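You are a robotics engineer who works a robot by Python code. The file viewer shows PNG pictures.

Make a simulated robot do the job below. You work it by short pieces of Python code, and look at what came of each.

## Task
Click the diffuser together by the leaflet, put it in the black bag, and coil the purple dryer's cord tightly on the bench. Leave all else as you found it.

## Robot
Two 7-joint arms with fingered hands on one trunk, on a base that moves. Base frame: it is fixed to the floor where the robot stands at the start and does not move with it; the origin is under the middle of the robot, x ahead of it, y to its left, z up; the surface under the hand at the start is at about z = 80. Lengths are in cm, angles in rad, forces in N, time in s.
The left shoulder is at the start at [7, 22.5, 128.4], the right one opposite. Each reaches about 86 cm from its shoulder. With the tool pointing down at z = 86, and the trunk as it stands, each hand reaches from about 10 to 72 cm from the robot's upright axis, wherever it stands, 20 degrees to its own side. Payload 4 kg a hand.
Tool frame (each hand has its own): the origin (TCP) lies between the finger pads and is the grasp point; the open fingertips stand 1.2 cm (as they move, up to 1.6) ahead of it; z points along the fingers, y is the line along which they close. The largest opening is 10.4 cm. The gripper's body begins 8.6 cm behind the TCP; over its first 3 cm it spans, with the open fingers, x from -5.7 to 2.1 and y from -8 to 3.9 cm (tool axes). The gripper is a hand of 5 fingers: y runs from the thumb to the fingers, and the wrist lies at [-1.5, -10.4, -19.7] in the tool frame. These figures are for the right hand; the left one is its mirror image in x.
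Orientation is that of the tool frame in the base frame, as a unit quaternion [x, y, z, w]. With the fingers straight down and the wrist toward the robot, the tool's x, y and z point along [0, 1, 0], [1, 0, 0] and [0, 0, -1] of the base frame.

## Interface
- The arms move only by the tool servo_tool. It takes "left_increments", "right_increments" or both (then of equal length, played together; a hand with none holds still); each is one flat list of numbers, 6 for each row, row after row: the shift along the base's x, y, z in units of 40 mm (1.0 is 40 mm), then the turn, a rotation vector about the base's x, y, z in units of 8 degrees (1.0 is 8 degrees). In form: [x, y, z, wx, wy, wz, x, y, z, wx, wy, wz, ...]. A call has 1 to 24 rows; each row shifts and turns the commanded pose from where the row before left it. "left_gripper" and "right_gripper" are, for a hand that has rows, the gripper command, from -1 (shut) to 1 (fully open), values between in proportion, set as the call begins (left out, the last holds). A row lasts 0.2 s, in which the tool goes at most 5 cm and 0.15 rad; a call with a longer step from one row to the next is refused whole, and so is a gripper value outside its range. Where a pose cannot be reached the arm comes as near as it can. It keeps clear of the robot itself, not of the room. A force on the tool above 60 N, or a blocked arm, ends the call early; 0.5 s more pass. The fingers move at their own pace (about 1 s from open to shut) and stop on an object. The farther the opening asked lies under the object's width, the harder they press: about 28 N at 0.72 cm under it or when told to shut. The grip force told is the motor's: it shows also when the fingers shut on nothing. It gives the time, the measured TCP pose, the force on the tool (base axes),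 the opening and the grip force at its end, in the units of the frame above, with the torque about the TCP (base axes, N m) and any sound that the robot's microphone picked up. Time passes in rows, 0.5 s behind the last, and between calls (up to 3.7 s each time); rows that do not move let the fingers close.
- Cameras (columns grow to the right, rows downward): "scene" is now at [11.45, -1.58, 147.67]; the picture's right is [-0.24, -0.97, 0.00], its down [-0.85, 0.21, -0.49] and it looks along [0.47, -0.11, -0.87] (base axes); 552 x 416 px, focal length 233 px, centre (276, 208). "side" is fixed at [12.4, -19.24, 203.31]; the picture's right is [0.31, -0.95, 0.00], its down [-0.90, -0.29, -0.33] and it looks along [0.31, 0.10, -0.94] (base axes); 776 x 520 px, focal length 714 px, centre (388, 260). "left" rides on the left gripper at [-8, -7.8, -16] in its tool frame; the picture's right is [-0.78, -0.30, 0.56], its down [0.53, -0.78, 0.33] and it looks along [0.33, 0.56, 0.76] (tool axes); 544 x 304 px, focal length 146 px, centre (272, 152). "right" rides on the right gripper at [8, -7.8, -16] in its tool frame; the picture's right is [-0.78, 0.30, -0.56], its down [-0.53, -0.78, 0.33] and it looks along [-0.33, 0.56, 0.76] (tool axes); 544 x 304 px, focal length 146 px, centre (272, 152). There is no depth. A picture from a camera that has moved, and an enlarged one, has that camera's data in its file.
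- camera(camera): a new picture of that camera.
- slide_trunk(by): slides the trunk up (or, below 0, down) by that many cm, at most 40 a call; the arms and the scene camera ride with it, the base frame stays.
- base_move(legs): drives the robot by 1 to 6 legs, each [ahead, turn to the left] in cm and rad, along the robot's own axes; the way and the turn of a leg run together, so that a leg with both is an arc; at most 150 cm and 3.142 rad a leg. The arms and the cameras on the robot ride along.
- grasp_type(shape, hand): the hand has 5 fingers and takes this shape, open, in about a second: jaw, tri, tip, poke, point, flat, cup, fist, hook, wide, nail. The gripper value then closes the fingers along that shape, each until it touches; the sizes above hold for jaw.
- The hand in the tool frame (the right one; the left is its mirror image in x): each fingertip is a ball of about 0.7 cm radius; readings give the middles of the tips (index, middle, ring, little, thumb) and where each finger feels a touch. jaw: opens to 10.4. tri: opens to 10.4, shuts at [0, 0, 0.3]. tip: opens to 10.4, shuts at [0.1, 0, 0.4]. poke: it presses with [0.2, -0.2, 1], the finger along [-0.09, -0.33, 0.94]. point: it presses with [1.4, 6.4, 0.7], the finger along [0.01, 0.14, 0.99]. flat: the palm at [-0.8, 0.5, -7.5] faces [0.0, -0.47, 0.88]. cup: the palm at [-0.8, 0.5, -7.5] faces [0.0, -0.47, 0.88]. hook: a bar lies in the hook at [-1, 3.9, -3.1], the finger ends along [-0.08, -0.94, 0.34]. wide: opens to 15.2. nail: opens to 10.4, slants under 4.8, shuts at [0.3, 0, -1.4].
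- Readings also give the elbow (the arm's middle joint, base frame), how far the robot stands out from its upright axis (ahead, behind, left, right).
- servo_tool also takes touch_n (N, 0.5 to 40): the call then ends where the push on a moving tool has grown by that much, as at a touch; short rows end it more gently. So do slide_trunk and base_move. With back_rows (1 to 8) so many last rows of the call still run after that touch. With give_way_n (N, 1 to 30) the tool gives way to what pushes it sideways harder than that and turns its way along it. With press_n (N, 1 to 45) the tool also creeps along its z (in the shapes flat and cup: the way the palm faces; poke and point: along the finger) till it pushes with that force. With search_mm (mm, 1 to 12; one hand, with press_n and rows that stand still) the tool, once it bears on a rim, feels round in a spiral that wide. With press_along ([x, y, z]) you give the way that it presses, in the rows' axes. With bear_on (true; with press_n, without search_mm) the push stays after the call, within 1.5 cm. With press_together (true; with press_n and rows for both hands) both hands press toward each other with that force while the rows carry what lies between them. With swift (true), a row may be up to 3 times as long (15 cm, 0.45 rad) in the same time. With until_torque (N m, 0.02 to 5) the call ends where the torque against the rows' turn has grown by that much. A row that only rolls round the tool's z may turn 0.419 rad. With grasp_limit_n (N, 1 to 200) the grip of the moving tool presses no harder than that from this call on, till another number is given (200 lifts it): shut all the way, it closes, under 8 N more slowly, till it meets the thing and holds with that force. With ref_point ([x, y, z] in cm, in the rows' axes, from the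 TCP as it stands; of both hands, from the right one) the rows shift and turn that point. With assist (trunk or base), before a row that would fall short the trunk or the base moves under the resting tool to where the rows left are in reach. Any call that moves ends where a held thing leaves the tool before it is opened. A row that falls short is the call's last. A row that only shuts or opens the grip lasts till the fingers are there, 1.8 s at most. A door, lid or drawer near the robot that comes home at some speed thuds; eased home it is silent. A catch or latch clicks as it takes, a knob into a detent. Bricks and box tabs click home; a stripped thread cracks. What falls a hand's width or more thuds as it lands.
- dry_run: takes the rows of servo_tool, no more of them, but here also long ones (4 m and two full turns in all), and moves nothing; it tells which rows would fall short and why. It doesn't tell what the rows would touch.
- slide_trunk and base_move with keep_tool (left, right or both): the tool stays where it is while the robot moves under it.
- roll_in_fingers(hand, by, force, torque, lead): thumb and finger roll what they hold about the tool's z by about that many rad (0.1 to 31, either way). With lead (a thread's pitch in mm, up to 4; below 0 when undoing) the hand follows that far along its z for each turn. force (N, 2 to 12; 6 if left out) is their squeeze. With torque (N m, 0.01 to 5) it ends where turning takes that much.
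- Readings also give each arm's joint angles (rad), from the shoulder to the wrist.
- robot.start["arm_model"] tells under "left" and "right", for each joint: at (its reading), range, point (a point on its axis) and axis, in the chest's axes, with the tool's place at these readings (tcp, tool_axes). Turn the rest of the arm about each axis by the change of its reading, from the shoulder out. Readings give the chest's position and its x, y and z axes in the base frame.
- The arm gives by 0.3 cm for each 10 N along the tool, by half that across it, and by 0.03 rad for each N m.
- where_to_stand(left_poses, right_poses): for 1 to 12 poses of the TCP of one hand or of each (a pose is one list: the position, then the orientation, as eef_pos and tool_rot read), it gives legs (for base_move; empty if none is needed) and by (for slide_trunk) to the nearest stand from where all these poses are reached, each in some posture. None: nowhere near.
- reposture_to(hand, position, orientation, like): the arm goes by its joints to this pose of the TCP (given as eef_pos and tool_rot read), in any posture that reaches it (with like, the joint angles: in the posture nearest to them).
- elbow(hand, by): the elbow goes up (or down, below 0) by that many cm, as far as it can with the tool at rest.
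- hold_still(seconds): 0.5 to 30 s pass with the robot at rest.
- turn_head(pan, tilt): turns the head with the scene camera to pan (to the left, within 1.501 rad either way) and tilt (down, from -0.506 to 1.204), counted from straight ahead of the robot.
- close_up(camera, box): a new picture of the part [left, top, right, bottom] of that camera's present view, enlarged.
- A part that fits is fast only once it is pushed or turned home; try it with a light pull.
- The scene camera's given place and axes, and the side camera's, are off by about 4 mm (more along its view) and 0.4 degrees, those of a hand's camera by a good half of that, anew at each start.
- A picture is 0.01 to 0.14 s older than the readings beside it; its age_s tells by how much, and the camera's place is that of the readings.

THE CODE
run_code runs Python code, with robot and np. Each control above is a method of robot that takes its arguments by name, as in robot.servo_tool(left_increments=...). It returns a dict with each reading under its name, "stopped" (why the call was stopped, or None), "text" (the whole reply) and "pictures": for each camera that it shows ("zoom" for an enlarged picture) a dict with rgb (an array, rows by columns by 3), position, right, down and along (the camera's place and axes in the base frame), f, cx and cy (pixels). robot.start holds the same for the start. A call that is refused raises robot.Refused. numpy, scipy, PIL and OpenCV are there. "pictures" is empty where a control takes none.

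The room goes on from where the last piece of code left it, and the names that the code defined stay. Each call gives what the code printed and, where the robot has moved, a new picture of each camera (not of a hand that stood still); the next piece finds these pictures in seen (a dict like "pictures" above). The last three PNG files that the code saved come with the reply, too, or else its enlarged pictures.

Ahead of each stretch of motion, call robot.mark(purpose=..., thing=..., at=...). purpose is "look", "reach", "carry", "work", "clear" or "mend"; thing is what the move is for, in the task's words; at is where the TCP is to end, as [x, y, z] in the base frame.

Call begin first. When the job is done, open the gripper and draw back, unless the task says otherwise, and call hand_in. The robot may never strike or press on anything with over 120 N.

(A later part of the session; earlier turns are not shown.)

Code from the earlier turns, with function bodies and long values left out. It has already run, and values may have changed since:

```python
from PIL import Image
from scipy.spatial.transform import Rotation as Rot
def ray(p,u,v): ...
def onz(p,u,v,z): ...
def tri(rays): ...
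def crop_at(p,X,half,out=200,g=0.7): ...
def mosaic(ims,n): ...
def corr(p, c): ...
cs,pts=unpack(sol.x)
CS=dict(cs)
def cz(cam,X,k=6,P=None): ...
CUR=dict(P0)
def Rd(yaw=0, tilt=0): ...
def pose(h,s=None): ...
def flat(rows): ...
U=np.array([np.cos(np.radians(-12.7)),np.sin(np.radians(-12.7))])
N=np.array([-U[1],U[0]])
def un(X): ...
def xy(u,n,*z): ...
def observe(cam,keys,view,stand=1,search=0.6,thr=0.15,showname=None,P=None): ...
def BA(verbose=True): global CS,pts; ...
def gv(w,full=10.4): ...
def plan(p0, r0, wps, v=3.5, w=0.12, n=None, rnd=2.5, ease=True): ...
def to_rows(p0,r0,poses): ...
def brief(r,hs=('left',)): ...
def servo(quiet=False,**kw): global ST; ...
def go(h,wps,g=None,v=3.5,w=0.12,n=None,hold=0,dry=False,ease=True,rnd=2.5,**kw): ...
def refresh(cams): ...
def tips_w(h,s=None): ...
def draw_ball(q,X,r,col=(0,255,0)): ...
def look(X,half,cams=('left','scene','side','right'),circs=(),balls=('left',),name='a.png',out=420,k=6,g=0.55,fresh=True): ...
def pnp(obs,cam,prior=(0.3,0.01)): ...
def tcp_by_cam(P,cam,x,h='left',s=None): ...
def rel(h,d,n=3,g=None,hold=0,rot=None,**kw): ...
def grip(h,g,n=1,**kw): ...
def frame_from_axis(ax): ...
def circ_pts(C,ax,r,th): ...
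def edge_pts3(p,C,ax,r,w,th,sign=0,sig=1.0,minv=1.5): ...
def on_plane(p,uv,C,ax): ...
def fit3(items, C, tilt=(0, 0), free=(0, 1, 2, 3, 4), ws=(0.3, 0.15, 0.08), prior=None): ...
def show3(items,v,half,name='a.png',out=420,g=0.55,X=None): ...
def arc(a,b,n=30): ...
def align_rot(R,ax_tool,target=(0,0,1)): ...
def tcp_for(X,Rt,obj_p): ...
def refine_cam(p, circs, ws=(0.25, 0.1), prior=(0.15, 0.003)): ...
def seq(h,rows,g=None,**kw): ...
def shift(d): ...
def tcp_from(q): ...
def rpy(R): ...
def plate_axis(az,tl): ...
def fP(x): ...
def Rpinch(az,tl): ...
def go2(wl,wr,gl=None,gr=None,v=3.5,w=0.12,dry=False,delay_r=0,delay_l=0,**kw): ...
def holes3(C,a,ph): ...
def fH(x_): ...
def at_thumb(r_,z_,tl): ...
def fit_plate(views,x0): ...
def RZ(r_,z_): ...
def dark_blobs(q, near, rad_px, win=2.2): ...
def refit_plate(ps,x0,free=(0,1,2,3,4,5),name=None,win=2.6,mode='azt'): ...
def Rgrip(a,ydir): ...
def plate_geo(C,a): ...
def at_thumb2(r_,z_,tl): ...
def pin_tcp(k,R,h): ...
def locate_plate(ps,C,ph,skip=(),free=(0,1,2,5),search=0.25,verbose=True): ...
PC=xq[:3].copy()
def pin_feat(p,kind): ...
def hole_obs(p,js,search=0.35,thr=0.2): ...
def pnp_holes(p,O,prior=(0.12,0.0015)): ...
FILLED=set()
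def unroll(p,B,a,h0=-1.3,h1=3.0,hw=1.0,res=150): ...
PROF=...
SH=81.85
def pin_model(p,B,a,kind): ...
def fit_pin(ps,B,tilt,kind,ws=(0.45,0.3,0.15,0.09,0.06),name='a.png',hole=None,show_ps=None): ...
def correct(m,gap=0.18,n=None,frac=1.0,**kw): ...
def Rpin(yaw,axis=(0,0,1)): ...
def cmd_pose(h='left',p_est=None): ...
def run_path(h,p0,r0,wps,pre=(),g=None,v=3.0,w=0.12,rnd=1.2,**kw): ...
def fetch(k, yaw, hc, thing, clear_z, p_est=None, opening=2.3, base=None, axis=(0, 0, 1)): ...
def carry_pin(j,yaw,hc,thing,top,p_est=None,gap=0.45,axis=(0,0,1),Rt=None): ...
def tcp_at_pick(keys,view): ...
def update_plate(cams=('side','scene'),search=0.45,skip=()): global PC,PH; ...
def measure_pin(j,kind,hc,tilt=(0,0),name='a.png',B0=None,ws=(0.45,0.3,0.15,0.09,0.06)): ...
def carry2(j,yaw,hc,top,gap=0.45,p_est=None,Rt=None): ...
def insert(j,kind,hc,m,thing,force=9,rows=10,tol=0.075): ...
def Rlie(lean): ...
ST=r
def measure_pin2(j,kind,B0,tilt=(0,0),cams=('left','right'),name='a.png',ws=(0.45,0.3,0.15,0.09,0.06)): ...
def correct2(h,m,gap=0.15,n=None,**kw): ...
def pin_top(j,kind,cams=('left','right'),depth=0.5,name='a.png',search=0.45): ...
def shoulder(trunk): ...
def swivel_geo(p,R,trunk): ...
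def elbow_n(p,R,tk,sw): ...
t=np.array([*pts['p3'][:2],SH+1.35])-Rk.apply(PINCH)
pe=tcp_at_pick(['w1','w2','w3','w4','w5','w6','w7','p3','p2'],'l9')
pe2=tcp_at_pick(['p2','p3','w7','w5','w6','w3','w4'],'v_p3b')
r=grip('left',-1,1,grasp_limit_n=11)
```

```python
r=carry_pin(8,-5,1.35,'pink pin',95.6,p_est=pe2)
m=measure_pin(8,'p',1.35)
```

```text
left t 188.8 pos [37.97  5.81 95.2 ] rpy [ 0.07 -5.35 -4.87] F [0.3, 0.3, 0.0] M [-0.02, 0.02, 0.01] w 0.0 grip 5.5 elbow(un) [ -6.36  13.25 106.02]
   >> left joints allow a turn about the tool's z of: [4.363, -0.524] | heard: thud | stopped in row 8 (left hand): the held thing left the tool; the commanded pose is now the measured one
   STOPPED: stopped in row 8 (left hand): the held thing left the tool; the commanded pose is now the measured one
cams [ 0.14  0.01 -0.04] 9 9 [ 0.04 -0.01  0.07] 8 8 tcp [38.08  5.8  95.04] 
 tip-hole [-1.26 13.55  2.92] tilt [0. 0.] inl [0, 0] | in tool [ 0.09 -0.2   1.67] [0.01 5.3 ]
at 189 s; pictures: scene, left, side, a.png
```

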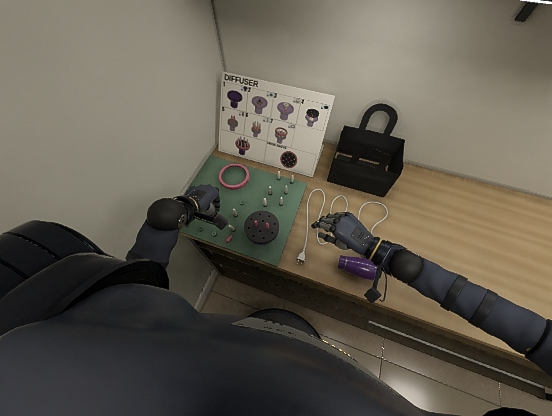

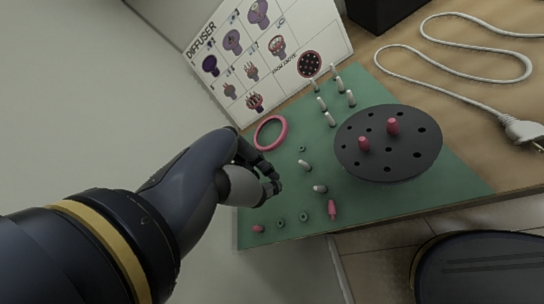

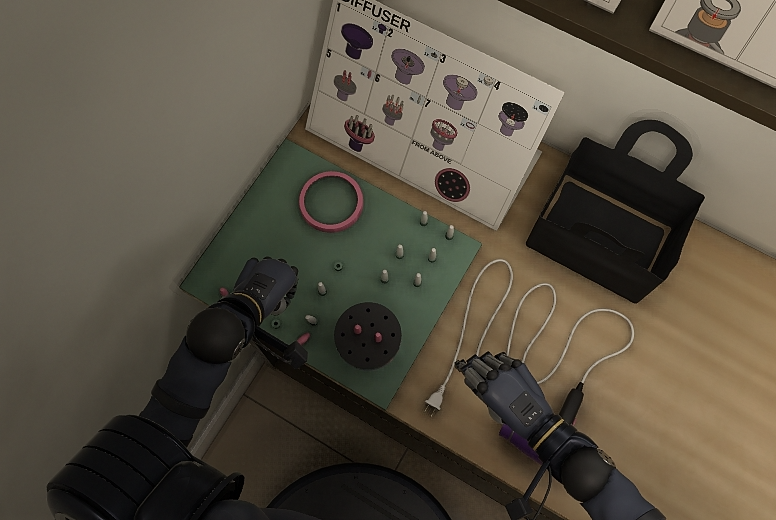

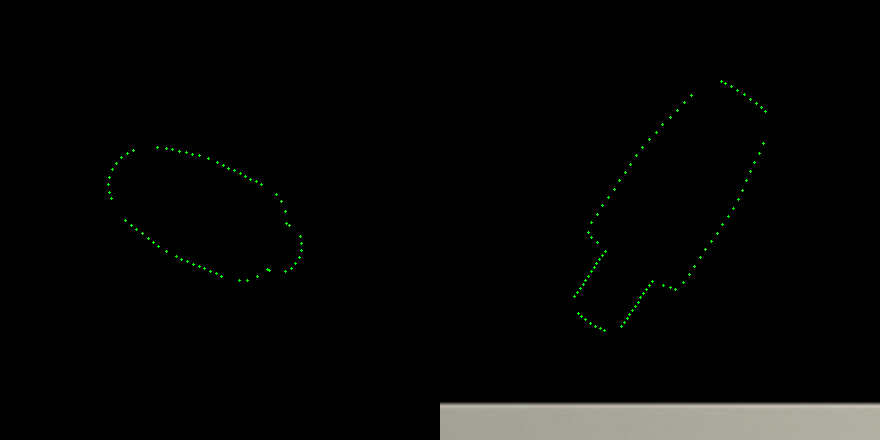

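```python
print(ST['text'])
refresh(['left','scene','side'])
Ks={c:corr(CUR[c],CS[c]) for c in ['left','scene','side']}
X1=onz(Ks['side'],302,340,81.5); print(X1,un(X1))
Z=look(X1,4.5,cams=('left','scene','side'),name='a.png',balls=())
```

```text
time_s: 188.8
left_eef_pos: [37.97, 5.81, 95.2]
left_tool_rot: [0.736, 0.676, 0.032, 0.034]
left_wrist_force: [0.3, 0.3, 0.0]
left_moment: [-0.02, 0.02, 0.01]
left_gripper_width: 0.0
left_finger_force: 5.5
left_shape: tip
left_fingertips: [[-0.19, 0.54, 0.4], [0.81, -0.46, -4.72], [2.48, -0.71, -5.63], [3.69, -0.73, -6.21], [0.07, -0.68, 0.34]]
left_joint angles: [-0.464, 0.227, 0.216, 2.334, 0.213, -1.162, 0.143]
left_elbow: [-3.29, 14.32, 106.02]
right_eef_pos: [34.83, -24.08, 96.95]
right_tool_rot: [0.237, 0.894, 0.368, 0.099]
right_wrist_force: [-0.7, 0.4, 1.1]
right_moment: [-0.03, 0.0, 0.0]
right_gripper_width: 2.18
right_finger_force: 0.1
right_shape: tip
right_fingertips: [[-0.02, 1.8, 0.43], [-0.75, -0.39, -4.67], [-2.49, -0.72, -5.42], [-3.6, -0.78, -6.17], [0.01, -1.81, 0.32]]
right_joint angles: [0.648, 0.803, -1.471, 1.813, 0.244, 0.264, 0.501]
right_elbow: [7.26, -64.83, 115.89]
left joints allow a turn about the tool's z of: [4.363, -0.524]
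trunk travel left (down, up): [-84.9, 9.1]
robot x, y, heading: [-4.51, -16.52, -0.22]
stands out: [44.9, 27.0, 37.5, 51.7]
chest position: [-4.54, -16.38, 135.32]
chest axes: [[0.9761, -0.2174, 0.0007], [0.2174, 0.9761, -0.0009], [-0.0005, 0.0011, 1.0]]
head pan, tilt: [0.351, 1.051]
heard: thud
stopped in row 8 (left hand): the held thing left the tool; the commanded pose is now the measured one
[34.85  3.89 81.5 ] [33.14 11.45 81.5 ]
at 189 s; pictures: a.png
```

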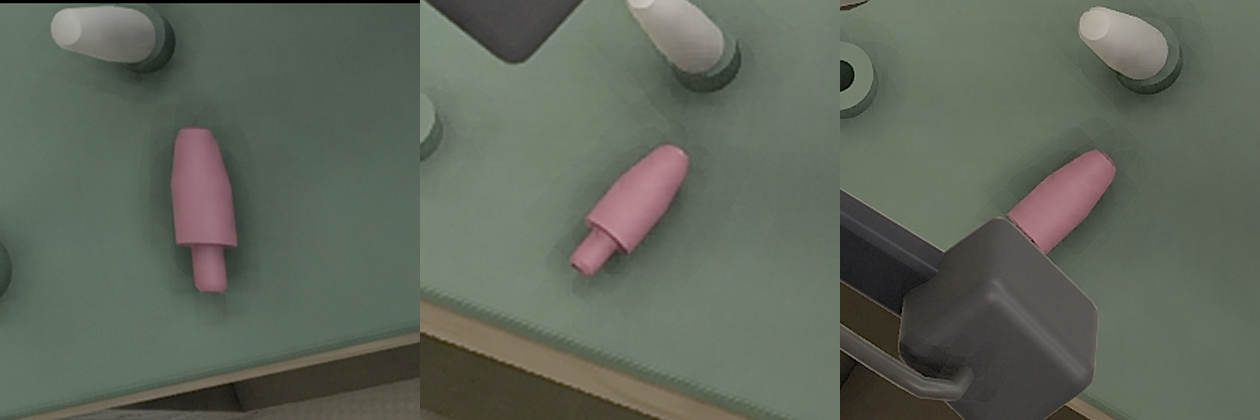

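```python
am=robot.start['arm_model']
# lying pin: shoulder centre and top from the three views
Z=look(X1,4.5,cams=('left','scene','side'),name='a.png',balls=())
def pix(c,u,v,X=X1,half=4.5,out=420):
    q=crop_at(Z[c],np.array(X),half,out,0.55); return ray(q,u,v)
top,e1=tri([pix('left',194,131),pix('scene',678-420,152),pix('side',1105-840,158)])
tipp,e2=tri([pix('left',210,290),pix('scene',580-420,267)])
print(top,e1,tipp,e2,np.linalg.norm(top-tipp),np.degrees(np.arctan2(*(top-tipp)[[1,0]])))
AM={h:{k:np.array(v,float) for k,v in am[h].items()} for h in am}
def fk(h,q,chest=None):
    A=AM[h]; R=np.eye(3); p=np.zeros(3); P=[];AX=[]
    for i in range(7):
        P.append(R@A['point'][i]+p); ax=A['axis'][i]/np.linalg.norm(A['axis'][i]); AX.append(R@ax)
        Ri=Rot.from_rotvec(ax*(q[i]-A['at'][i])).as_matrix()
        p=p+R@(A['point'][i]-Ri@A['point'][i]); R=R@Ri
    cp,cR=chest if chest is not None else chest_now()
    T=cR@(R@A['tcp']+p)+cp; Rt=cR@R@A['tool_axes'].T
    return T,Rt,np.array(P)@cR.T+cp,np.array(AX)@cR.T
def chest_now(dz=0): return np.array(ST['chest position'])+[0,0,dz],np.array(ST['chest axes']).T
for h in AM:
    T,Rt,P,_=fk(h,ST[h+'_joint angles']); print(h,T,pose(h)[0],(Rot.from_matrix(Rt)*pose(h)[1].inv()).magnitude(),P[3],ST[h+'_elbow'])
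```

```text
[36.36  3.23 81.35] [0.08748025527534713, 0.026283525630115937, 0.06527639040181692] [33.66  4.86 80.84] [0.04005160991321393, 0.04005160991321768] 3.1916019095462995 -31.2213528858341
left [38.03  5.79 95.16] [37.97  5.81 95.2 ] 0.00318204077556565 [ -3.41  14.43 105.75] [-3.29, 14.32, 106.02]
right [ 34.86 -24.15  96.88] [ 34.83 -24.08  96.95] 0.0033719619617545203 [  7.04 -64.93 116.1 ] [7.26, -64.83, 115.89]
at 189 s; pictures: a.png
```

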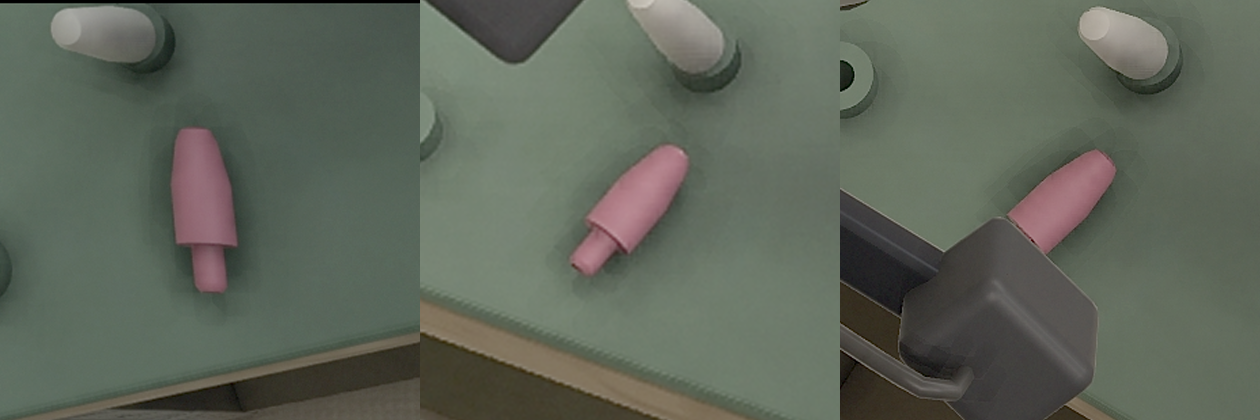

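```python
refresh(['right','left','scene','side'])
def handview(cam,h,k,half=9,out=600):
    p,R=pose(h); X=p+R.apply([0,0,-5]); z=cz(cam,X,k); q=crop_at(z,X,half,out,0.45)
    for T in tips_w(h): draw_ball(q,T,0.7)
    return q
qa=handview('right','left',4); qb=handview('left','left',2.5,half=8); qc=handview('side','right',4); qd=handview('scene','right',6)
Image.fromarray(mosaic([qa['rgb'],qb['rgb'],qc['rgb'],qd['rgb']],2)).save('a.png')
Image.fromarray(CUR['right']['rgb']).save('b.png')
```

```text
at 189 s; pictures: a.png, b.png
```

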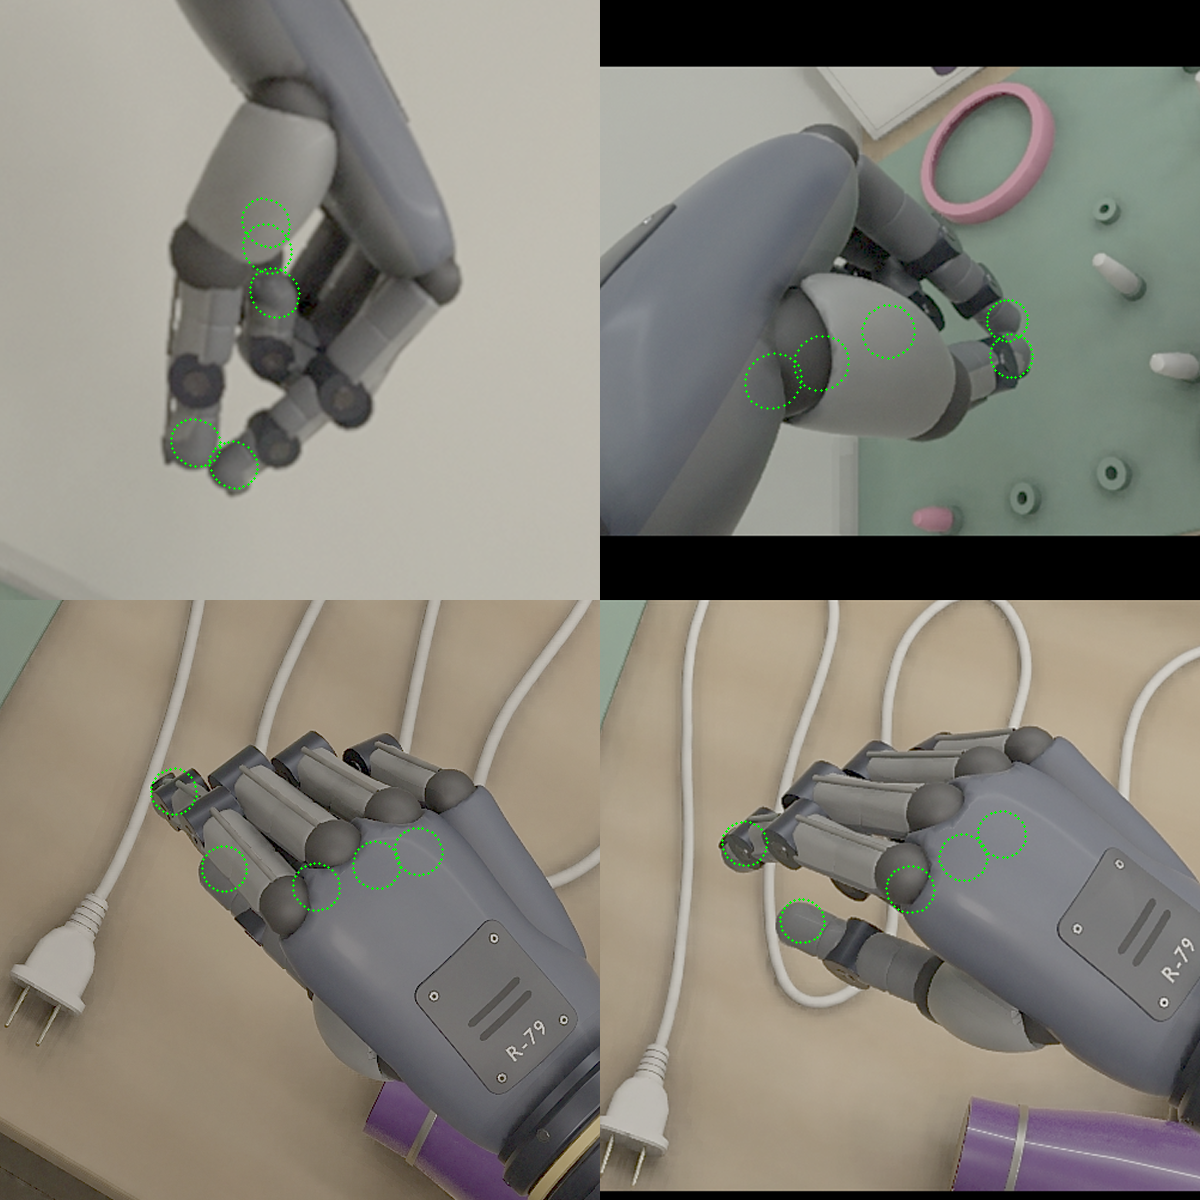

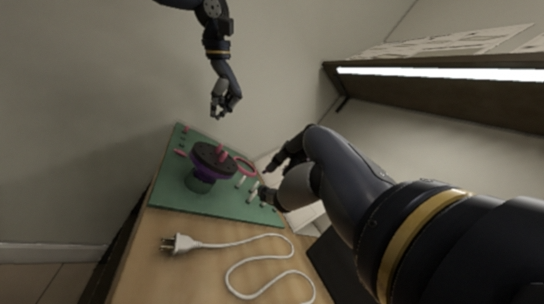

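```python
def fit_any(ps,B,a0,kind,name='a.png',ws=(0.45,0.3,0.15,0.09,0.06)):
    a0=np.array(a0,float)/np.linalg.norm(a0); Q=Rot.align_vectors([[0,0,1]],[a0])[0]
    qs=[]
    for p in ps:
        q=dict(p)
        for k in('position','right','down','along'): q[k]=Q.apply(np.array(p[k],float))
        qs.append(q)
    Bq,aq,inl=fit_pin(qs,Q.apply(B),(0,0),kind,ws=ws,name=name)
    return Q.inv().apply(Bq),Q.inv().apply(aq),inl
import io,contextlib
refresh(['left','scene','side'])
with contextlib.redirect_stdout(io.StringIO()): o=observe('left',['p2','w7','w5','w6','w3','w4','w1','w2'],'v_drop',thr=0.2)
xl,e=pnp(o,'left',prior=(0.15,0.002)); print(len(o),e,xl)
with contextlib.redirect_stdout(io.StringIO()): o2=observe('scene',['p2','w7','w5','w6','w3','w4','w1','w2'],'v_drop',thr=0.2)
xs,e=pnp(o2,'scene',prior=(0.15,0.002)); print(len(o2),e,xs)
ps=[corr(cz('left',X1,6),xl),corr(cz('scene',X1,6),xs),cz('side',X1,6)]
BL,aL,inl=fit_any(ps,[34.4,4.4,81.4],[0.855,-0.518,0],'p')
print(BL,aL,np.degrees(np.arctan2(aL[1],aL[0])),inl)
```

```text
8 0.005918523062417161 [ 0.12  0.01 -0.06 -0.    0.   -0.  ]
7 0.00272446182363571 [ 0.03  0.   -0.05 -0.    0.    0.  ]
[34.18  4.15 81.62] [ 0.85 -0.5   0.16] -30.165006738400766 [78, 57, 44]
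at 189 s; pictures: a.png
```

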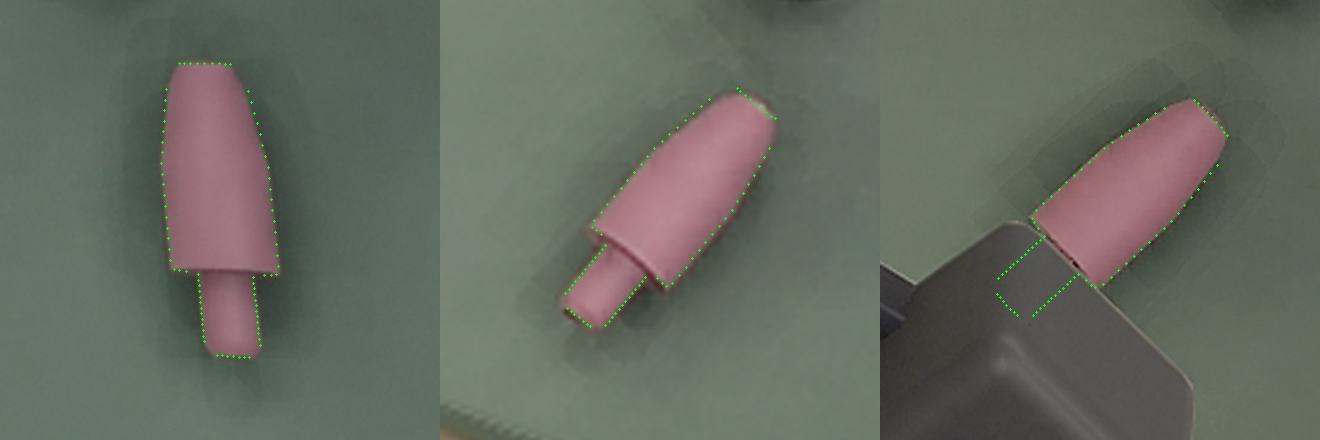

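```python
def ik_all(h,p,R,dz=0,n=40,seed=0,chest=None):
    A=AM[h]; lo,hi=A['range'].T; ch=chest or chest_now(dz); Rm=R.as_matrix(); out=[]; rng=np.random.default_rng(seed)
    for i in range(n):
        q=lo+(hi-lo)*rng.uniform(0.1,0.9,7)
        for it in range(60):
            T,Rt,P,AX=fk(h,q,ch); e=np.concatenate([(p-T)/30,Rot.from_matrix(Rm@Rt.T).as_rotvec()])
            if np.linalg.norm(e)<1e-3: break
            J=np.vstack([np.cross(AX,T-P).T/30,AX.T]); dq=J.T@np.linalg.solve(J@J.T+1e-3*np.eye(6),e); dq*=min(1,0.5/np.abs(dq).max())
            q=np.clip(q+dq,lo+0.02,hi-0.02)
        if np.linalg.norm(e)<1e-3: out.append((q,P[3]))
    return out
def Rside(h,az,lean,pitch=0):
    # pinch across a pin whose top points to azimuth az (deg); little-finger side toward the top; lean>0: body leans over the top
    d=np.array([np.cos(np.radians(az)),np.sin(np.radians(az)),0]); l=np.radians(lean)
    z=-d*np.sin(l)+np.array([0,0,-np.cos(l)]); x=-d*np.cos(l)+np.array([0,0,np.sin(l)])
    if h=='left': x=-x
    return Rot.from_matrix(np.array([x,np.cross(z,x),z]).T)*Rot.from_euler('x',pitch,degrees=True)
P1=np.array([34.9,3.75,81.9])
def rep(name,h,p,R,dz=0):
    S=ik_all(h,p,R,dz); S.sort(key=lambda s:un(s[1])[1]); print(name,len(S))
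    for q,e in S[::max(1,len(S)//5)]: print('    ',q,un(e))
rep('L -120 lean -25','left',P1,Rside('left',-30,-25))
rep('L -120 lean 30','left',P1,Rside('left',-30,30))
rep('L +60 lean 0','left',P1,Rd(60))
rep('R 60 lean 0','right',P1,Rside('right',-30,0))
def dry(h,wps,v=3.5,w=0.12,p0=None):
    p,r=pose(h); rows=to_rows(p,r,plan(p,r,wps,v,w,None,1.2))
    if len(rows)>24: rows=to_rows(p,r,plan(p,r,wps,v,w,24,1.2))
    print(len(rows),robot.dry_run(**{h+'_increments':flat(rows)})['text'])
dry('left',[(P1+[0,0,6],Rd(60)),(P1,Rd(60))])
dry('left',[(P1+[0,0,10],Rd(-60)),(P1+[0,0,6],Rside('left',-30,-25)),(P1,Rside('left',-30,-25))])
dry('left',[(P1+[0,0,10],Rd(-60)),(P1+[0,0,6],Rside('left',-30,30)),(P1,Rside('left',-30,30))])
```

```text
L -120 lean -25 26
     [ 0.83 -0.37  1.88  1.68  2.52  1.92 -0.48] [ 28.98  -4.68 113.75]
     [ 1.2  -0.14  2.39  1.68  2.08  1.58 -0.78] [ 36.28   2.25 122.22]
     [-0.17  0.07  0.49  1.68  0.89 -1.75 -2.43] [  2.28   8.87 102.64]
     [-0.16  0.99 -0.5   1.68 -1.41  0.8   0.97] [  4.7   32.64 116.4 ]
     [ 1.07  1.15 -2.2   1.68 -0.14  0.33  0.14] [ 18.71  34.98 127.06]
     [ 0.74  1.2  -1.76  1.68  2.51 -0.39 -2.61] [ 15.02  35.64 124.91]
L -120 lean 30 20
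     [ 0.89 -0.31  1.69  1.1   1.85  1.81  0.51] [ 30.98  -2.6  115.12]
     [ 1.28 -0.08  2.54  1.11  1.09  1.34  0.55] [ 37.23   4.12 124.26]
     [ 0.3   0.4  -0.24  1.11 -2.15  1.97  1.52] [ 17.05  17.82 106.63]
     [ 1.28  0.56 -2.55  1.11 -0.34  1.08  1.24] [ 32.89  22.3  125.58]
     [ 0.51  0.67 -0.92  1.11 -1.57  1.63  1.63] [ 20.25  24.86 112.51]
L +60 lean 0 19
     [-0.3  -0.38  0.19  1.89 -0.87 -1.18  1.11] [ -1.03  -6.44 105.34]
     [-0.3  -0.38  0.19  1.89 -0.87 -1.18  1.11] [ -1.03  -6.44 105.34]
     [-0.32 -0.18  0.03  1.89 -0.78 -1.33  1.26] [ -2.21  -0.49 103.89]
     [-0.14  0.48 -0.57  1.89  2.84  1.72 -1.26] [  3.57  19.67 105.52]
     [ 1.11  0.67 -2.26  1.89  0.61 -1.52  2.98] [ 29.57  24.91 122.38]
     [ 1.08  0.69 -2.21  1.89  0.59 -1.54  2.95] [ 28.8   25.43 121.8 ]
     [ 0.58  0.81 -1.56  1.89 -2.84  1.72 -0.55] [ 19.36  28.17 115.17]
R 60 lean 0 9
     [ 0.64 -0.29 -1.56  0.98 -2.59  0.69 -2.97] [ 24.72 -28.08 110.44]
     [ 0.63 -0.29 -1.55  0.98 -2.6   0.7  -2.98] [ 24.52 -28.07 110.3 ]
     [ 0.63 -0.29 -1.55  0.98 -2.6   0.7  -2.98] [ 24.52 -28.07 110.29]
     [ 0.73 -0.3  -1.7   0.98  0.62 -0.64  0.3 ] [ 26.66 -27.93 112.08]
     [ 0.38 -0.35 -1.14  0.98 -2.82  0.81  2.96] [ 18.23 -26.55 107.39]
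     [ 0.36 -0.36 -1.1   0.98 -2.84  0.82  2.92] [ 17.63 -26.27 107.27]
     [ 0.36 -0.36 -1.1   0.98 -2.84  0.82  2.92] [ 17.63 -26.27 107.27]
     [ 0.36 -0.36 -1.1   0.98 -2.84  0.82  2.92] [ 17.62 -26.27 107.27]
     [ 0.96 -0.37 -2.08  0.98  0.77 -0.48  0.64] [ 30.31 -25.93 117.21]
13 every row is in reach
left fingertips at the last pose, as now bent (base frame): [[35.4, 4.2, 81.4], [34.1, 3.8, 86.5], [32.5, 4.4, 87.3], [31.4, 4.9, 88.0], [34.7, 3.1, 81.5]]
21 every row is in reach
left fingertips at the last pose, as now bent (base frame): [[34.8, 3.2, 81.4], [34.1, 4.7, 86.4], [35.3, 4.4, 87.9], [36.1, 4.1, 89.0], [35.5, 4.3, 81.6]]
22 every row is in reach
left fingertips at the last pose, as now bent (base frame): [[34.5, 3.4, 81.5], [37.9, 2.6, 85.5], [39.7, 1.9, 85.3], [40.9, 1.3, 85.3], [35.3, 4.4, 81.6]]
at 189 s; pictures: scene, side
```

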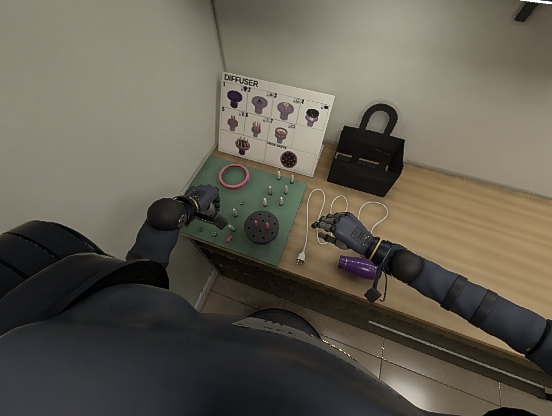

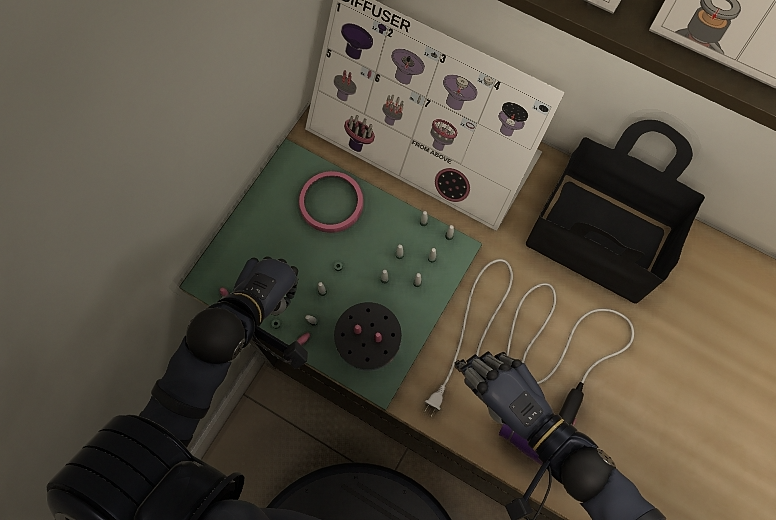

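```python
p,R=pose('left')
def on_toolx(q,u,v,x):
    o,d=ray(q,u,v); o=R.inv().apply(np.array(o)-p); d=R.inv().apply(d); return o+d*(x-o[0])/d[0]
for nm,u,v,x in [('itip',233,466,-0.19),('iDIP',279,446,-0.3),('iPIP',345,402,-0.5),('iMCP',438,280,-0.9),('ttip',195,442,0.07),('tIP',197,383,0),('tMCP',205,250,-0.3),('tCMC',290,105,-0.6),('mDIP',269,355,0.85),('mPIP',305,385,0.9)]:
    print(nm,on_toolx(qa,u,v,x))
Kd=corr(CUR['side'],CS['side'])
Z=look([38,11,81.8],10,cams=('left','scene'),name='a.png',balls=(),k=2.5,out=600)
print({k:un(pts[k]) for k in pts if k[0] in 'pw'})
```

```text
itip [-0.19  0.53  0.44]
iDIP [-0.3   1.42 -0.79]
iPIP [-0.5   2.48 -3.02]
iMCP [-0.9   2.99 -7.73]
ttip [ 0.07 -0.71  0.33]
tIP [ 0.   -1.47 -1.34]
tMCP [-0.3  -3.03 -4.89]
tCMC [-0.6  -2.88 -9.51]
mDIP [ 0.85  0.26 -2.99]
mPIP [ 0.9   1.67 -2.69]
{'p1': array([47.88, 13.2 , 84.16]), 'p2': array([33.2 , 27.75, 84.16]), 'p3': array([33.23, 22.35, 84.16]), 'p4': array([33.25, 16.94, 84.16]), 'w1': array([63.35,  4.27, 85.56]), 'w2': array([63.38, -1.14, 85.56]), 'w3': array([55.53,  4.83, 85.56]), 'w4': array([57.96, -0.56, 85.56]), 'w5': array([50.12,  4.81, 85.56]), 'w6': array([52.55, -0.59, 85.56]), 'w7': array([42.48, 13.18, 85.56]), 'w8': array([37.08, 11.55, 85.56])}
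at 189 s; pictures: a.png
```

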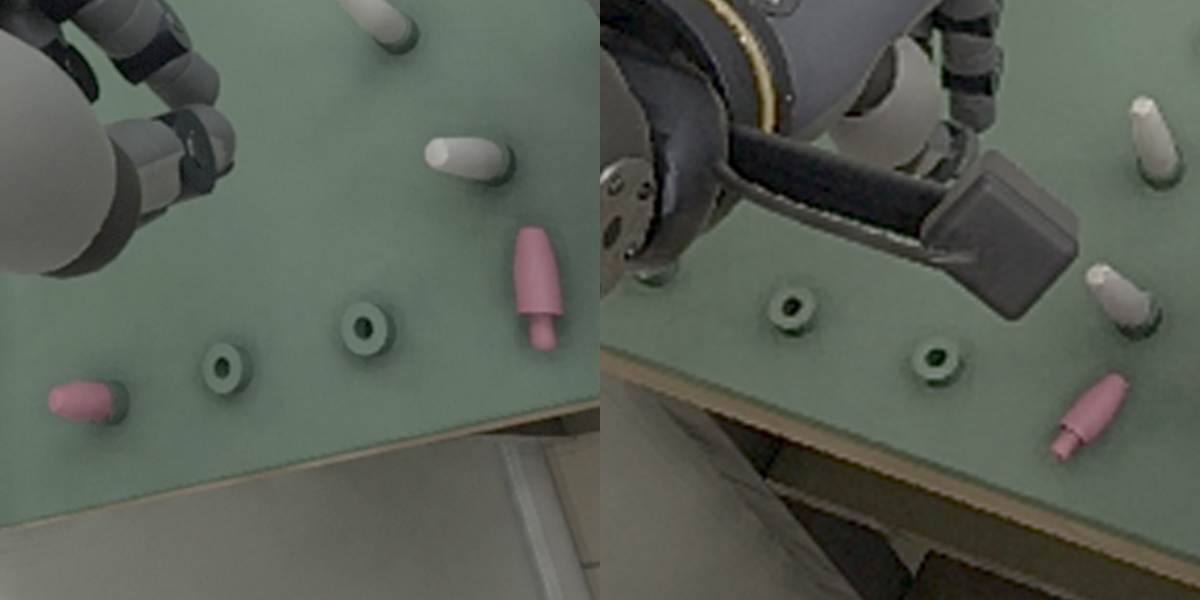

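```python
def hand_balls(h,w=1.0):
    def chain(J):
        out=[]
        for (a,ra),(b,rb) in zip(J[:-1],J[1:]):
            a=np.array(a,float);b=np.array(b,float); n=max(1,int(np.linalg.norm(b-a)/0.7))
            out+=[[*(a+(b-a)*i/n),ra+(rb-ra)*i/n] for i in range(n+1)]
        return out
    B=chain([((0,0.6+w/2,0.42),0.66),((-0.25,1.45+0.42*w,-0.8),0.72),((-0.5,2.5+0.27*w,-3.0),0.82),((-0.9,3,-7.7),1.1),((-0.3,-1,-11),1.6)])
    B+=chain([((0,-0.68-w/2,0.33),0.68),((0,-1.47-0.42*w,-1.35),0.8),((-0.3,-3.0-0.2*w,-4.9),1.3),((-0.5,-3,-7),1.9),((-0.6,-2.9,-9.5),1.7)])
    for x,dz in((0.9,0),(2.6,-0.7),(4.1,-1.6)):
        B+=chain([((x*0.93,-0.5,-4.7+dz),0.7),((x,0.2,-3.0+dz),0.72),((x,1.9,-2.8+dz),0.8),((x*1.1,2.9+dz*0.5,-7.6+dz*0.3),1.05),((x*0.9,-1.5,-11),1.6)])
    B+=chain([((1.5,-4.5,-12),3.2),((1.5,-7,-15.3),3.2),((1.5,-10.4,-19.7),4.2)])
    B+=[[-8,-7.8,-16,2.6],[-9,-9,-17.5,2.6]]+chain([((-8,-9,-17.5),1.2),((0,-9,-18),1.2)])
    B=np.array(B)
    if h=='right': B[:,0]*=-1
    return B
def cyl(base,axis,prof,n=10,step=0.35):
    e1,e2,a=frame_from_axis(np.array(axis,float)/np.linalg.norm(axis)); prof=np.array(prof); out=[]
    for z in np.linspace(prof[0,0],prof[-1,0],max(2,int((prof[-1,0]-prof[0,0])/step)+1)):
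        r=np.interp(z,prof[:,0],prof[:,1]); out+=[np.array(base)+a*z+r*(np.cos(t)*e1+np.sin(t)*e2) for t in np.linspace(0,2*np.pi,n,endpoint=False)]
    return np.array(out)
STANDING={'p2','w1','w2','w3','w4','w5','w6','w7','w8'}; W8AX=np.array([-0.21,0.21,0.955])
def obstacles(skip=(),sunk=None):
    O={}
    for k in ['p1','p2','p3','p4']+['w%d'%i for i in range(1,9)]:
        O['h'+k]=cyl([*pts[k][:2],80.95],[0,0,1],[[0,0.8],[0.9,0.8]])
        if k in STANDING and k not in skip: O[k]=cyl([*pts[k][:2],SH],W8AX if k=='w8' else [0,0,1],PROF[k[0]])
    O['bowl']=np.vstack([cyl([*PC[:2],80.95],[0,0,1],[[0,3.3],[2.3,3.3],[2.4,2.7],[4,2.7],[6.6,5.5],[8.58,5.5]],n=48,step=0.5)]+[cyl(PC,[0,0,1],[[0,r],[0.001,r]],n=int(r*10)) for r in(1,2,3,4,4.8)])
    for j in FILLED: O['g%d'%j]=cyl(pts['g%d'%j],[0,0,1],PROF['p' if j>7 else 'w'])
    O['ring']=cyl([61.18,7.85,80.95],[0,0,1],[[0,5.9],[1.5,5.9]],n=48)
    return {k:v for k,v in O.items() if k not in skip}
def clear(h,p,R,w,O,top=3,mat=True):
    B=hand_balls(h,w); C=R.apply(B[:,:3])+p; out={}
    for k,v in O.items():
        d=np.linalg.norm(C[:,None]-v[None],axis=2)-B[:,3:4]; i=np.unravel_index(d.argmin(),d.shape)[0]; out[k]=(round(d.min(),2),tuple(np.round(B[i,:3],1)))
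    if mat:
        Uc=C[:,:2]@np.array(U); far_=np.linalg.norm(B[:,:3],axis=1)>4
        dz=C[:,2]-80.95; d=np.where(Uc>30,dz,np.hypot(30-Uc,np.maximum(dz,0)))-B[:,3]; d[~far_]=9; out['mat']=(round(d.min(),2),tuple(np.round(B[d.argmin(),:3],1)))
        d=36.2-C[:,:2]@np.array(N)-B[:,3]; out['wall']=(round(d.min(),2),())
    return sorted(out.items(),key=lambda kv:kv[1][0])[:top]
def Ridx(yaw,lean):
    # left hand, index side toward the pin's top; lean>0: body leans over the top
    d=np.array([np.sin(np.radians(yaw)),-np.cos(np.radians(yaw)),0]); l=np.radians(lean)
    z=-d*np.sin(l)+np.array([0,0,-np.cos(l)]); x=-d*np.cos(l)+np.array([0,0,np.sin(l)])
    return Rot.from_matrix(np.array([x,np.cross(z,x),z]).T)
O=obstacles(); BC=np.array([0,0,0.38])
Pp=np.array([34.9,3.75,81.7])
for l in(-20,-10,0,10,20,25):
    R_=Ridx(60,l); print(l,clear('left',Pp-R_.apply(BC),R_,2.2,O))
res_=[]
for u in(33,35,37,39,41):
  for n in(9,11,13,15,19,21,23,25):
    for yw in(-30,-45,-60,-75):
      for l in(55,):
        P_=np.array([*xy(np.array([u,n]))[:2],81.65]) if False else np.array([*(u*np.array(U)+n*np.array(N)),81.65])
        c=min(min(v[0] for k,v in clear('left',P_-Ridx(yw,ll).apply(BC),Ridx(yw,ll),1.8,{k:v for k,v in O.items() if k in('w8','w7','hw8','hw7','hp4','hp3','hp2','p2','bowl')},mat=False)) for ll in(10,l))
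        res_.append((c,u,n,yw,l))
res_.sort(reverse=True); print(res_[:25])
```

```text
-20 [('hp4', (np.float64(2.05), (np.float64(-0.2), np.float64(2.4), np.float64(-0.8)))), ('hw8', (np.float64(2.17), (np.float64(0.0), np.float64(1.7), np.float64(0.4)))), ('w8', (np.float64(2.2), (np.float64(-0.2), np.float64(2.4), np.float64(-0.8))))]
-10 [('w8', (np.float64(1.86), (np.float64(-0.4), np.float64(2.9), np.float64(-2.3)))), ('hp4', (np.float64(2.16), (np.float64(-0.2), np.float64(2.4), np.float64(-0.8)))), ('hw8', (np.float64(2.18), (np.float64(0.0), np.float64(1.7), np.float64(0.4))))]
0 [('w8', (np.float64(1.35), (np.float64(-0.6), np.float64(3.1), np.float64(-3.8)))), ('bowl', (np.float64(1.78), (np.float64(-0.5), np.float64(-3.0), np.float64(-7.0)))), ('hw8', (np.float64(2.11), (np.float64(-0.1), np.float64(2.0), np.float64(-0.2))))]
10 [('bowl', (np.float64(0.77), (np.float64(-0.5), np.float64(-3.0), np.float64(-7.8)))), ('w8', (np.float64(0.79), (np.float64(-0.6), np.float64(3.1), np.float64(-3.8)))), ('hw8', (np.float64(2.01), (np.float64(-0.2), np.float64(2.4), np.float64(-0.8))))]
20 [('bowl', (np.float64(-0.22), (np.float64(-0.6), np.float64(-2.9), np.float64(-8.7)))), ('w8', (np.float64(0.37), (np.float64(-0.6), np.float64(3.1), np.float64(-3.8)))), ('g9', (np.float64(1.71), (np.float64(1.5), np.float64(-5.0), np.float64(-12.7))))]
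25 [('bowl', (np.float64(-0.66), (np.float64(-0.6), np.float64(-2.9), np.float64(-8.7)))), ('w8', (np.float64(0.25), (np.float64(-0.6), np.float64(3.1), np.float64(-3.8)))), ('g9', (np.float64(0.71), (np.float64(1.5), np.float64(-5.0), np.float64(-12.7))))]
[(np.float64(2.3), 41, 25, -30, 55), (np.float64(2.01), 41, 23, -45, 55), (np.float64(1.8), 41, 25, -45, 55), (np.float64(1.74), 41, 25, -60, 55), (np.float64(1.66), 41, 23, -75, 55), (np.float64(1.63), 41, 23, -60, 55), (np.float64(1.54), 39, 25, -60, 55), (np.float64(1.48), 41, 21, -75, 55), (np.float64(1.38), 39, 23, -30, 55), (np.float64(1.27), 39, 23, -75, 55), (np.float64(1.15), 39, 25, -30, 55), (np.float64(1.13), 39, 25, -45, 55), (np.float64(1.09), 41, 25, -75, 55), (np.float64(0.99), 37, 19, -75, 55), (np.float64(0.96), 39, 23, -45, 55), (np.float64(0.93), 39, 21, -75, 55), (np.float64(0.91), 39, 23, -60, 55), (np.float64(0.84), 37, 25, -45, 55), (np.float64(0.82), 41, 21, -60, 55), (np.float64(0.81), 37, 23, -75, 55), (np.float64(0.76), 41, 23, -30, 55), (np.float64(0.76), 35, 19, -60, 55), (np.float64(0.72), 37, 25, -60, 55), (np.float64(0.67), 35, 25, -30, 55), (np.float64(0.64), 33, 11, -75, 55)]
at 189 s; pictures: none, as the robot has not moved
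```

```python
def clr(*a,**k): return [(n,float(v[0]),[float(x) for x in v[1]]) for n,v in clear(*a,**k)]
def bp(u,n,z): return np.array([*(u*np.array(U)+n*np.array(N)),z])
P2=bp(41,24,81.65)
for l in(0,45,55,60):
    R_=Ridx(-30,l); print(l,clr('left',P2-R_.apply(BC),R_,1.8,O))
rep('stage2','left',P2,Ridx(-30,55)); rep('setdown','left',P2,Ridx(-30,0))
for j in(10,8):
  for yw in(-25,-15,-5,5):
    R_=Ridx(yw,-35); print(j,yw,clr('left',pts['g%d'%j]+[0,0,1.45]-R_.apply(BC),R_,1.8,O,mat=False))
p,R=pose('left'); R1=Ridx(60,0); t1=Pp-R1.apply(BC)
robot.mark(purpose='mend',thing='fallen pink pin',at=list(map(float,t1)))
wps=[(t1+[-0.3,0.3,7.5],R1),(t1+[0,0,2.2],R1)]
print(min(clr('left',a,b,2.2,O)[0][1] for a,b in plan(p,R,wps,3,0.12,None,1.2)))
r=run_path('left',p,R,wps,g=gv(2.3),grasp_limit_n=5)
pe=tcp_at_pick(['p2','w7','w5','w6','w3','w4','w1','w2'],'v_l1')
print(t1-pe)
Z=look(Pp+[0,0,1],4,cams=('left','scene','side','right'),name='a.png')
```

```text
0 [('mat', 3.26, [-0.5, 3.0, -3.0]), ('wall', 3.48, []), ('p2', 4.5, [-0.2, -3.1, -4.2])]
45 [('mat', 1.92, [-0.5, 3.0, -3.0]), ('w7', 2.67, [-0.9, 3.0, -7.7]), ('hp3', 2.99, [-0.2, -3.1, -4.2])]
55 [('mat', 1.37, [-8.0, -7.8, -16.0]), ('w7', 1.72, [-0.9, 3.0, -7.7]), ('w8', 2.3, [-0.3, -1.0, -11.0])]
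60 [('mat', 0.1, [-8.0, -7.8, -16.0]), ('w8', 1.37, [-0.3, -1.0, -11.0]), ('w7', 1.4, [-0.9, 3.0, -7.7])]
stage2 23
     [-0.14 -0.38  0.67  1.65 -2.77  0.25  1.33] [  3.39  -5.63 104.31]
     [ 1.06 -0.38  2.47  1.65  0.68 -1.13  2.76] [ 32.48  -5.54 118.75]
     [ 1.1  -0.33  2.55  1.65 -2.49  1.17 -0.44] [ 33.5   -4.07 119.51]
     [-0.27 -0.18  0.4   1.65 -0.42 -0.26 -0.77] [ -0.67   0.46 103.35]
     [ 1.1   0.7  -2.55  1.65 -0.17 -1.46  1.6 ] [ 28.37  26.09 122.07]
     [ 1.01  0.79 -2.38  1.65 -0.25 -1.44  1.48] [ 25.77  28.01 121.12]
setdown 28
     [ 0.65 -0.26  1.58  1.57 -0.02 -1.49 -1.82] [ 25.65  -0.91 109.45]
     [ 1.12 -0.1   2.2   1.57 -0.46 -1.36 -2.33] [ 35.32   3.93 119.94]
     [-0.18  0.36  0.35  1.57  0.83 -1.01 -0.76] [  2.5   17.88 104.85]
     [ 1.29  1.13 -2.46  1.57 -0.93 -0.27  2.55] [ 20.22  34.9  129.63]
     [ 1.13  1.19 -2.22  1.57  2.38  0.2  -0.86] [ 17.9   35.65 128.4 ]
     [ 0.42  1.24 -1.29  1.57 -2.6   0.16 -2.43] [ 11.7   36.14 124.09]
10 -25 [('g11', 0.12, [0.0, 1.5, 0.4]), ('g9', 0.54, [0.9, 1.9, -2.8]), ('bowl', 0.81, [0.0, 1.5, 0.4])]
10 -15 [('g11', 0.35, [0.0, 1.5, 0.4]), ('g9', 0.47, [0.9, 1.9, -2.8]), ('bowl', 0.86, [0.0, -1.6, 0.3])]
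10 -5 [('g9', 0.38, [-0.2, 2.2, -0.8]), ('g11', 0.6, [0.0, 1.5, 0.4]), ('bowl', 0.89, [0.0, -1.6, 0.3])]
10 5 [('g9', -0.0, [-0.2, 2.2, -0.8]), ('bowl', 0.86, [0.0, -1.6, 0.3]), ('g11', 0.86, [0.0, 1.5, 0.4])]
8 -25 [('g9', -0.4, [0.0, -1.9, -0.5]), ('bowl', 0.78, [0.0, 1.5, 0.4]), ('g11', 1.16, [0.0, -1.6, 0.3])]
8 -15 [('g9', -0.21, [0.0, -2.2, -1.4]), ('bowl', 0.79, [0.0, 1.5, 0.4]), ('g11', 0.89, [0.0, -1.6, 0.3])]
8 -5 [('g9', 0.01, [0.0, -2.2, -1.4]), ('g11', 0.63, [0.0, -1.6, 0.3]), ('bowl', 0.82, [0.0, 1.5, 0.4])]
8 5 [('g9', 0.35, [0.0, -2.2, -1.4]), ('g11', 0.36, [0.0, -1.6, 0.3]), ('bowl', 0.79, [0.0, 1.5, 0.4])]
1.41
left t 192.0 pos [35.    3.85 84.1 ] rpy [ 0.17 -0.19 59.98] F [0.1, 0.0, -0.3] M [0.02, 0.0, -0.01] w 2.23 grip 0.1 elbow(un) [ -0.46  11.94 103.88]
   >> left joints allow a turn about the tool's z of: [2.094, -0.873]
tcp by cam [35.19  3.8  84.06] n 4 rms 0.004
[-0.29 -0.05 -1.98]
at 192 s; pictures: scene, left, side, a.png
```

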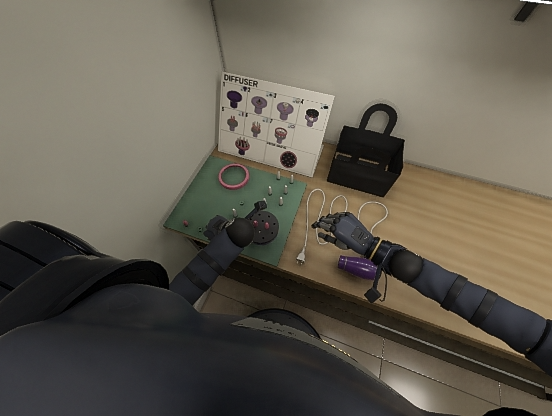

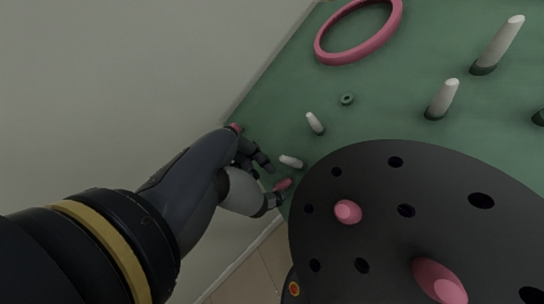

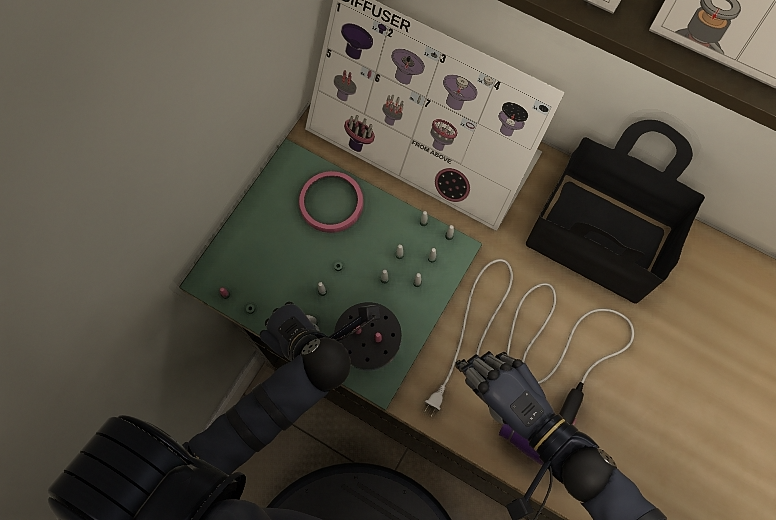

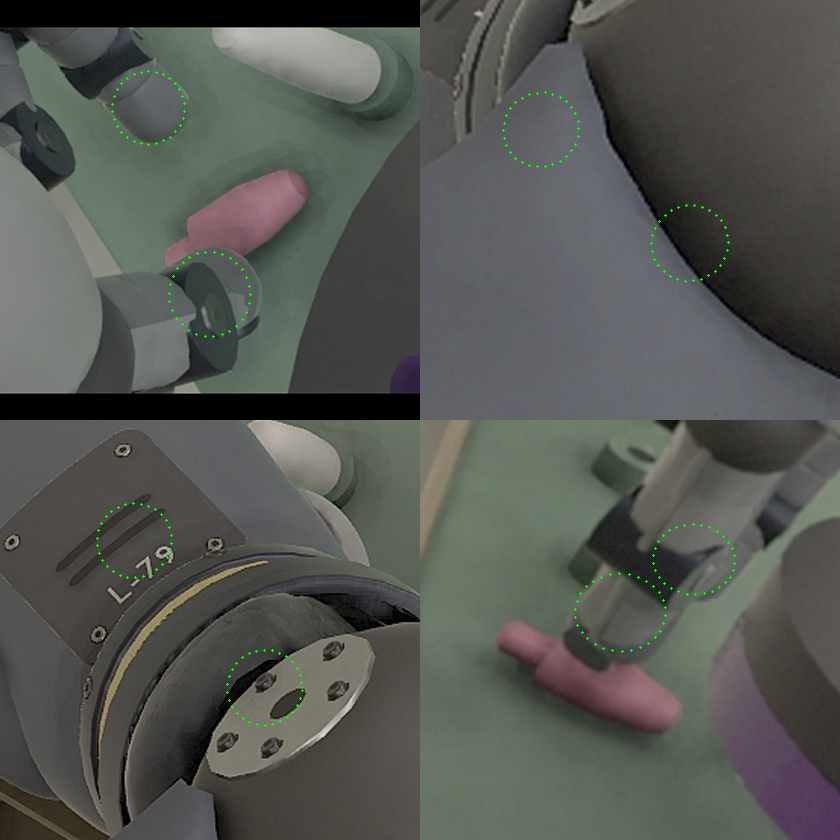

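```python
r=seq('left',[shift([-0.2,0.02,-0.9]),shift([-0.05,0,-0.5]),shift([0,0,-0.3]),shift([0,0,-0.2]),shift([0,0,-0.15]),shift([0,0,-0.1])],touch_n=2)
Z=look(Pp+[0,0,0.3],3,cams=('left','right'),name='a.png')
```

```text
left t 193.9 pos [34.73  3.71 82.35] rpy [ 0.25 -0.05 59.98] F [0.2, 0.4, 0.2] M [-0.03, 0.0, -0.04] w 2.28 grip 0.1 elbow(un) [ -0.63  11.77 103.61]
   >> left_touch: [-, -, -, -, [-0.45, -2.29, 1.24]] | left joints allow a turn about the tool's z of: [2.094, -1.047] | stopped in row 6 (left hand): the force on the tool changed by as much as was asked; the commanded pose now lies on the row's line, as far along as the tool got
   STOPPED: stopped in row 6 (left hand): the force on the tool changed by as much as was asked; the commanded pose now lies on the row's line, as far along as the tool got
at 194 s; pictures: scene, left, side, a.png
```

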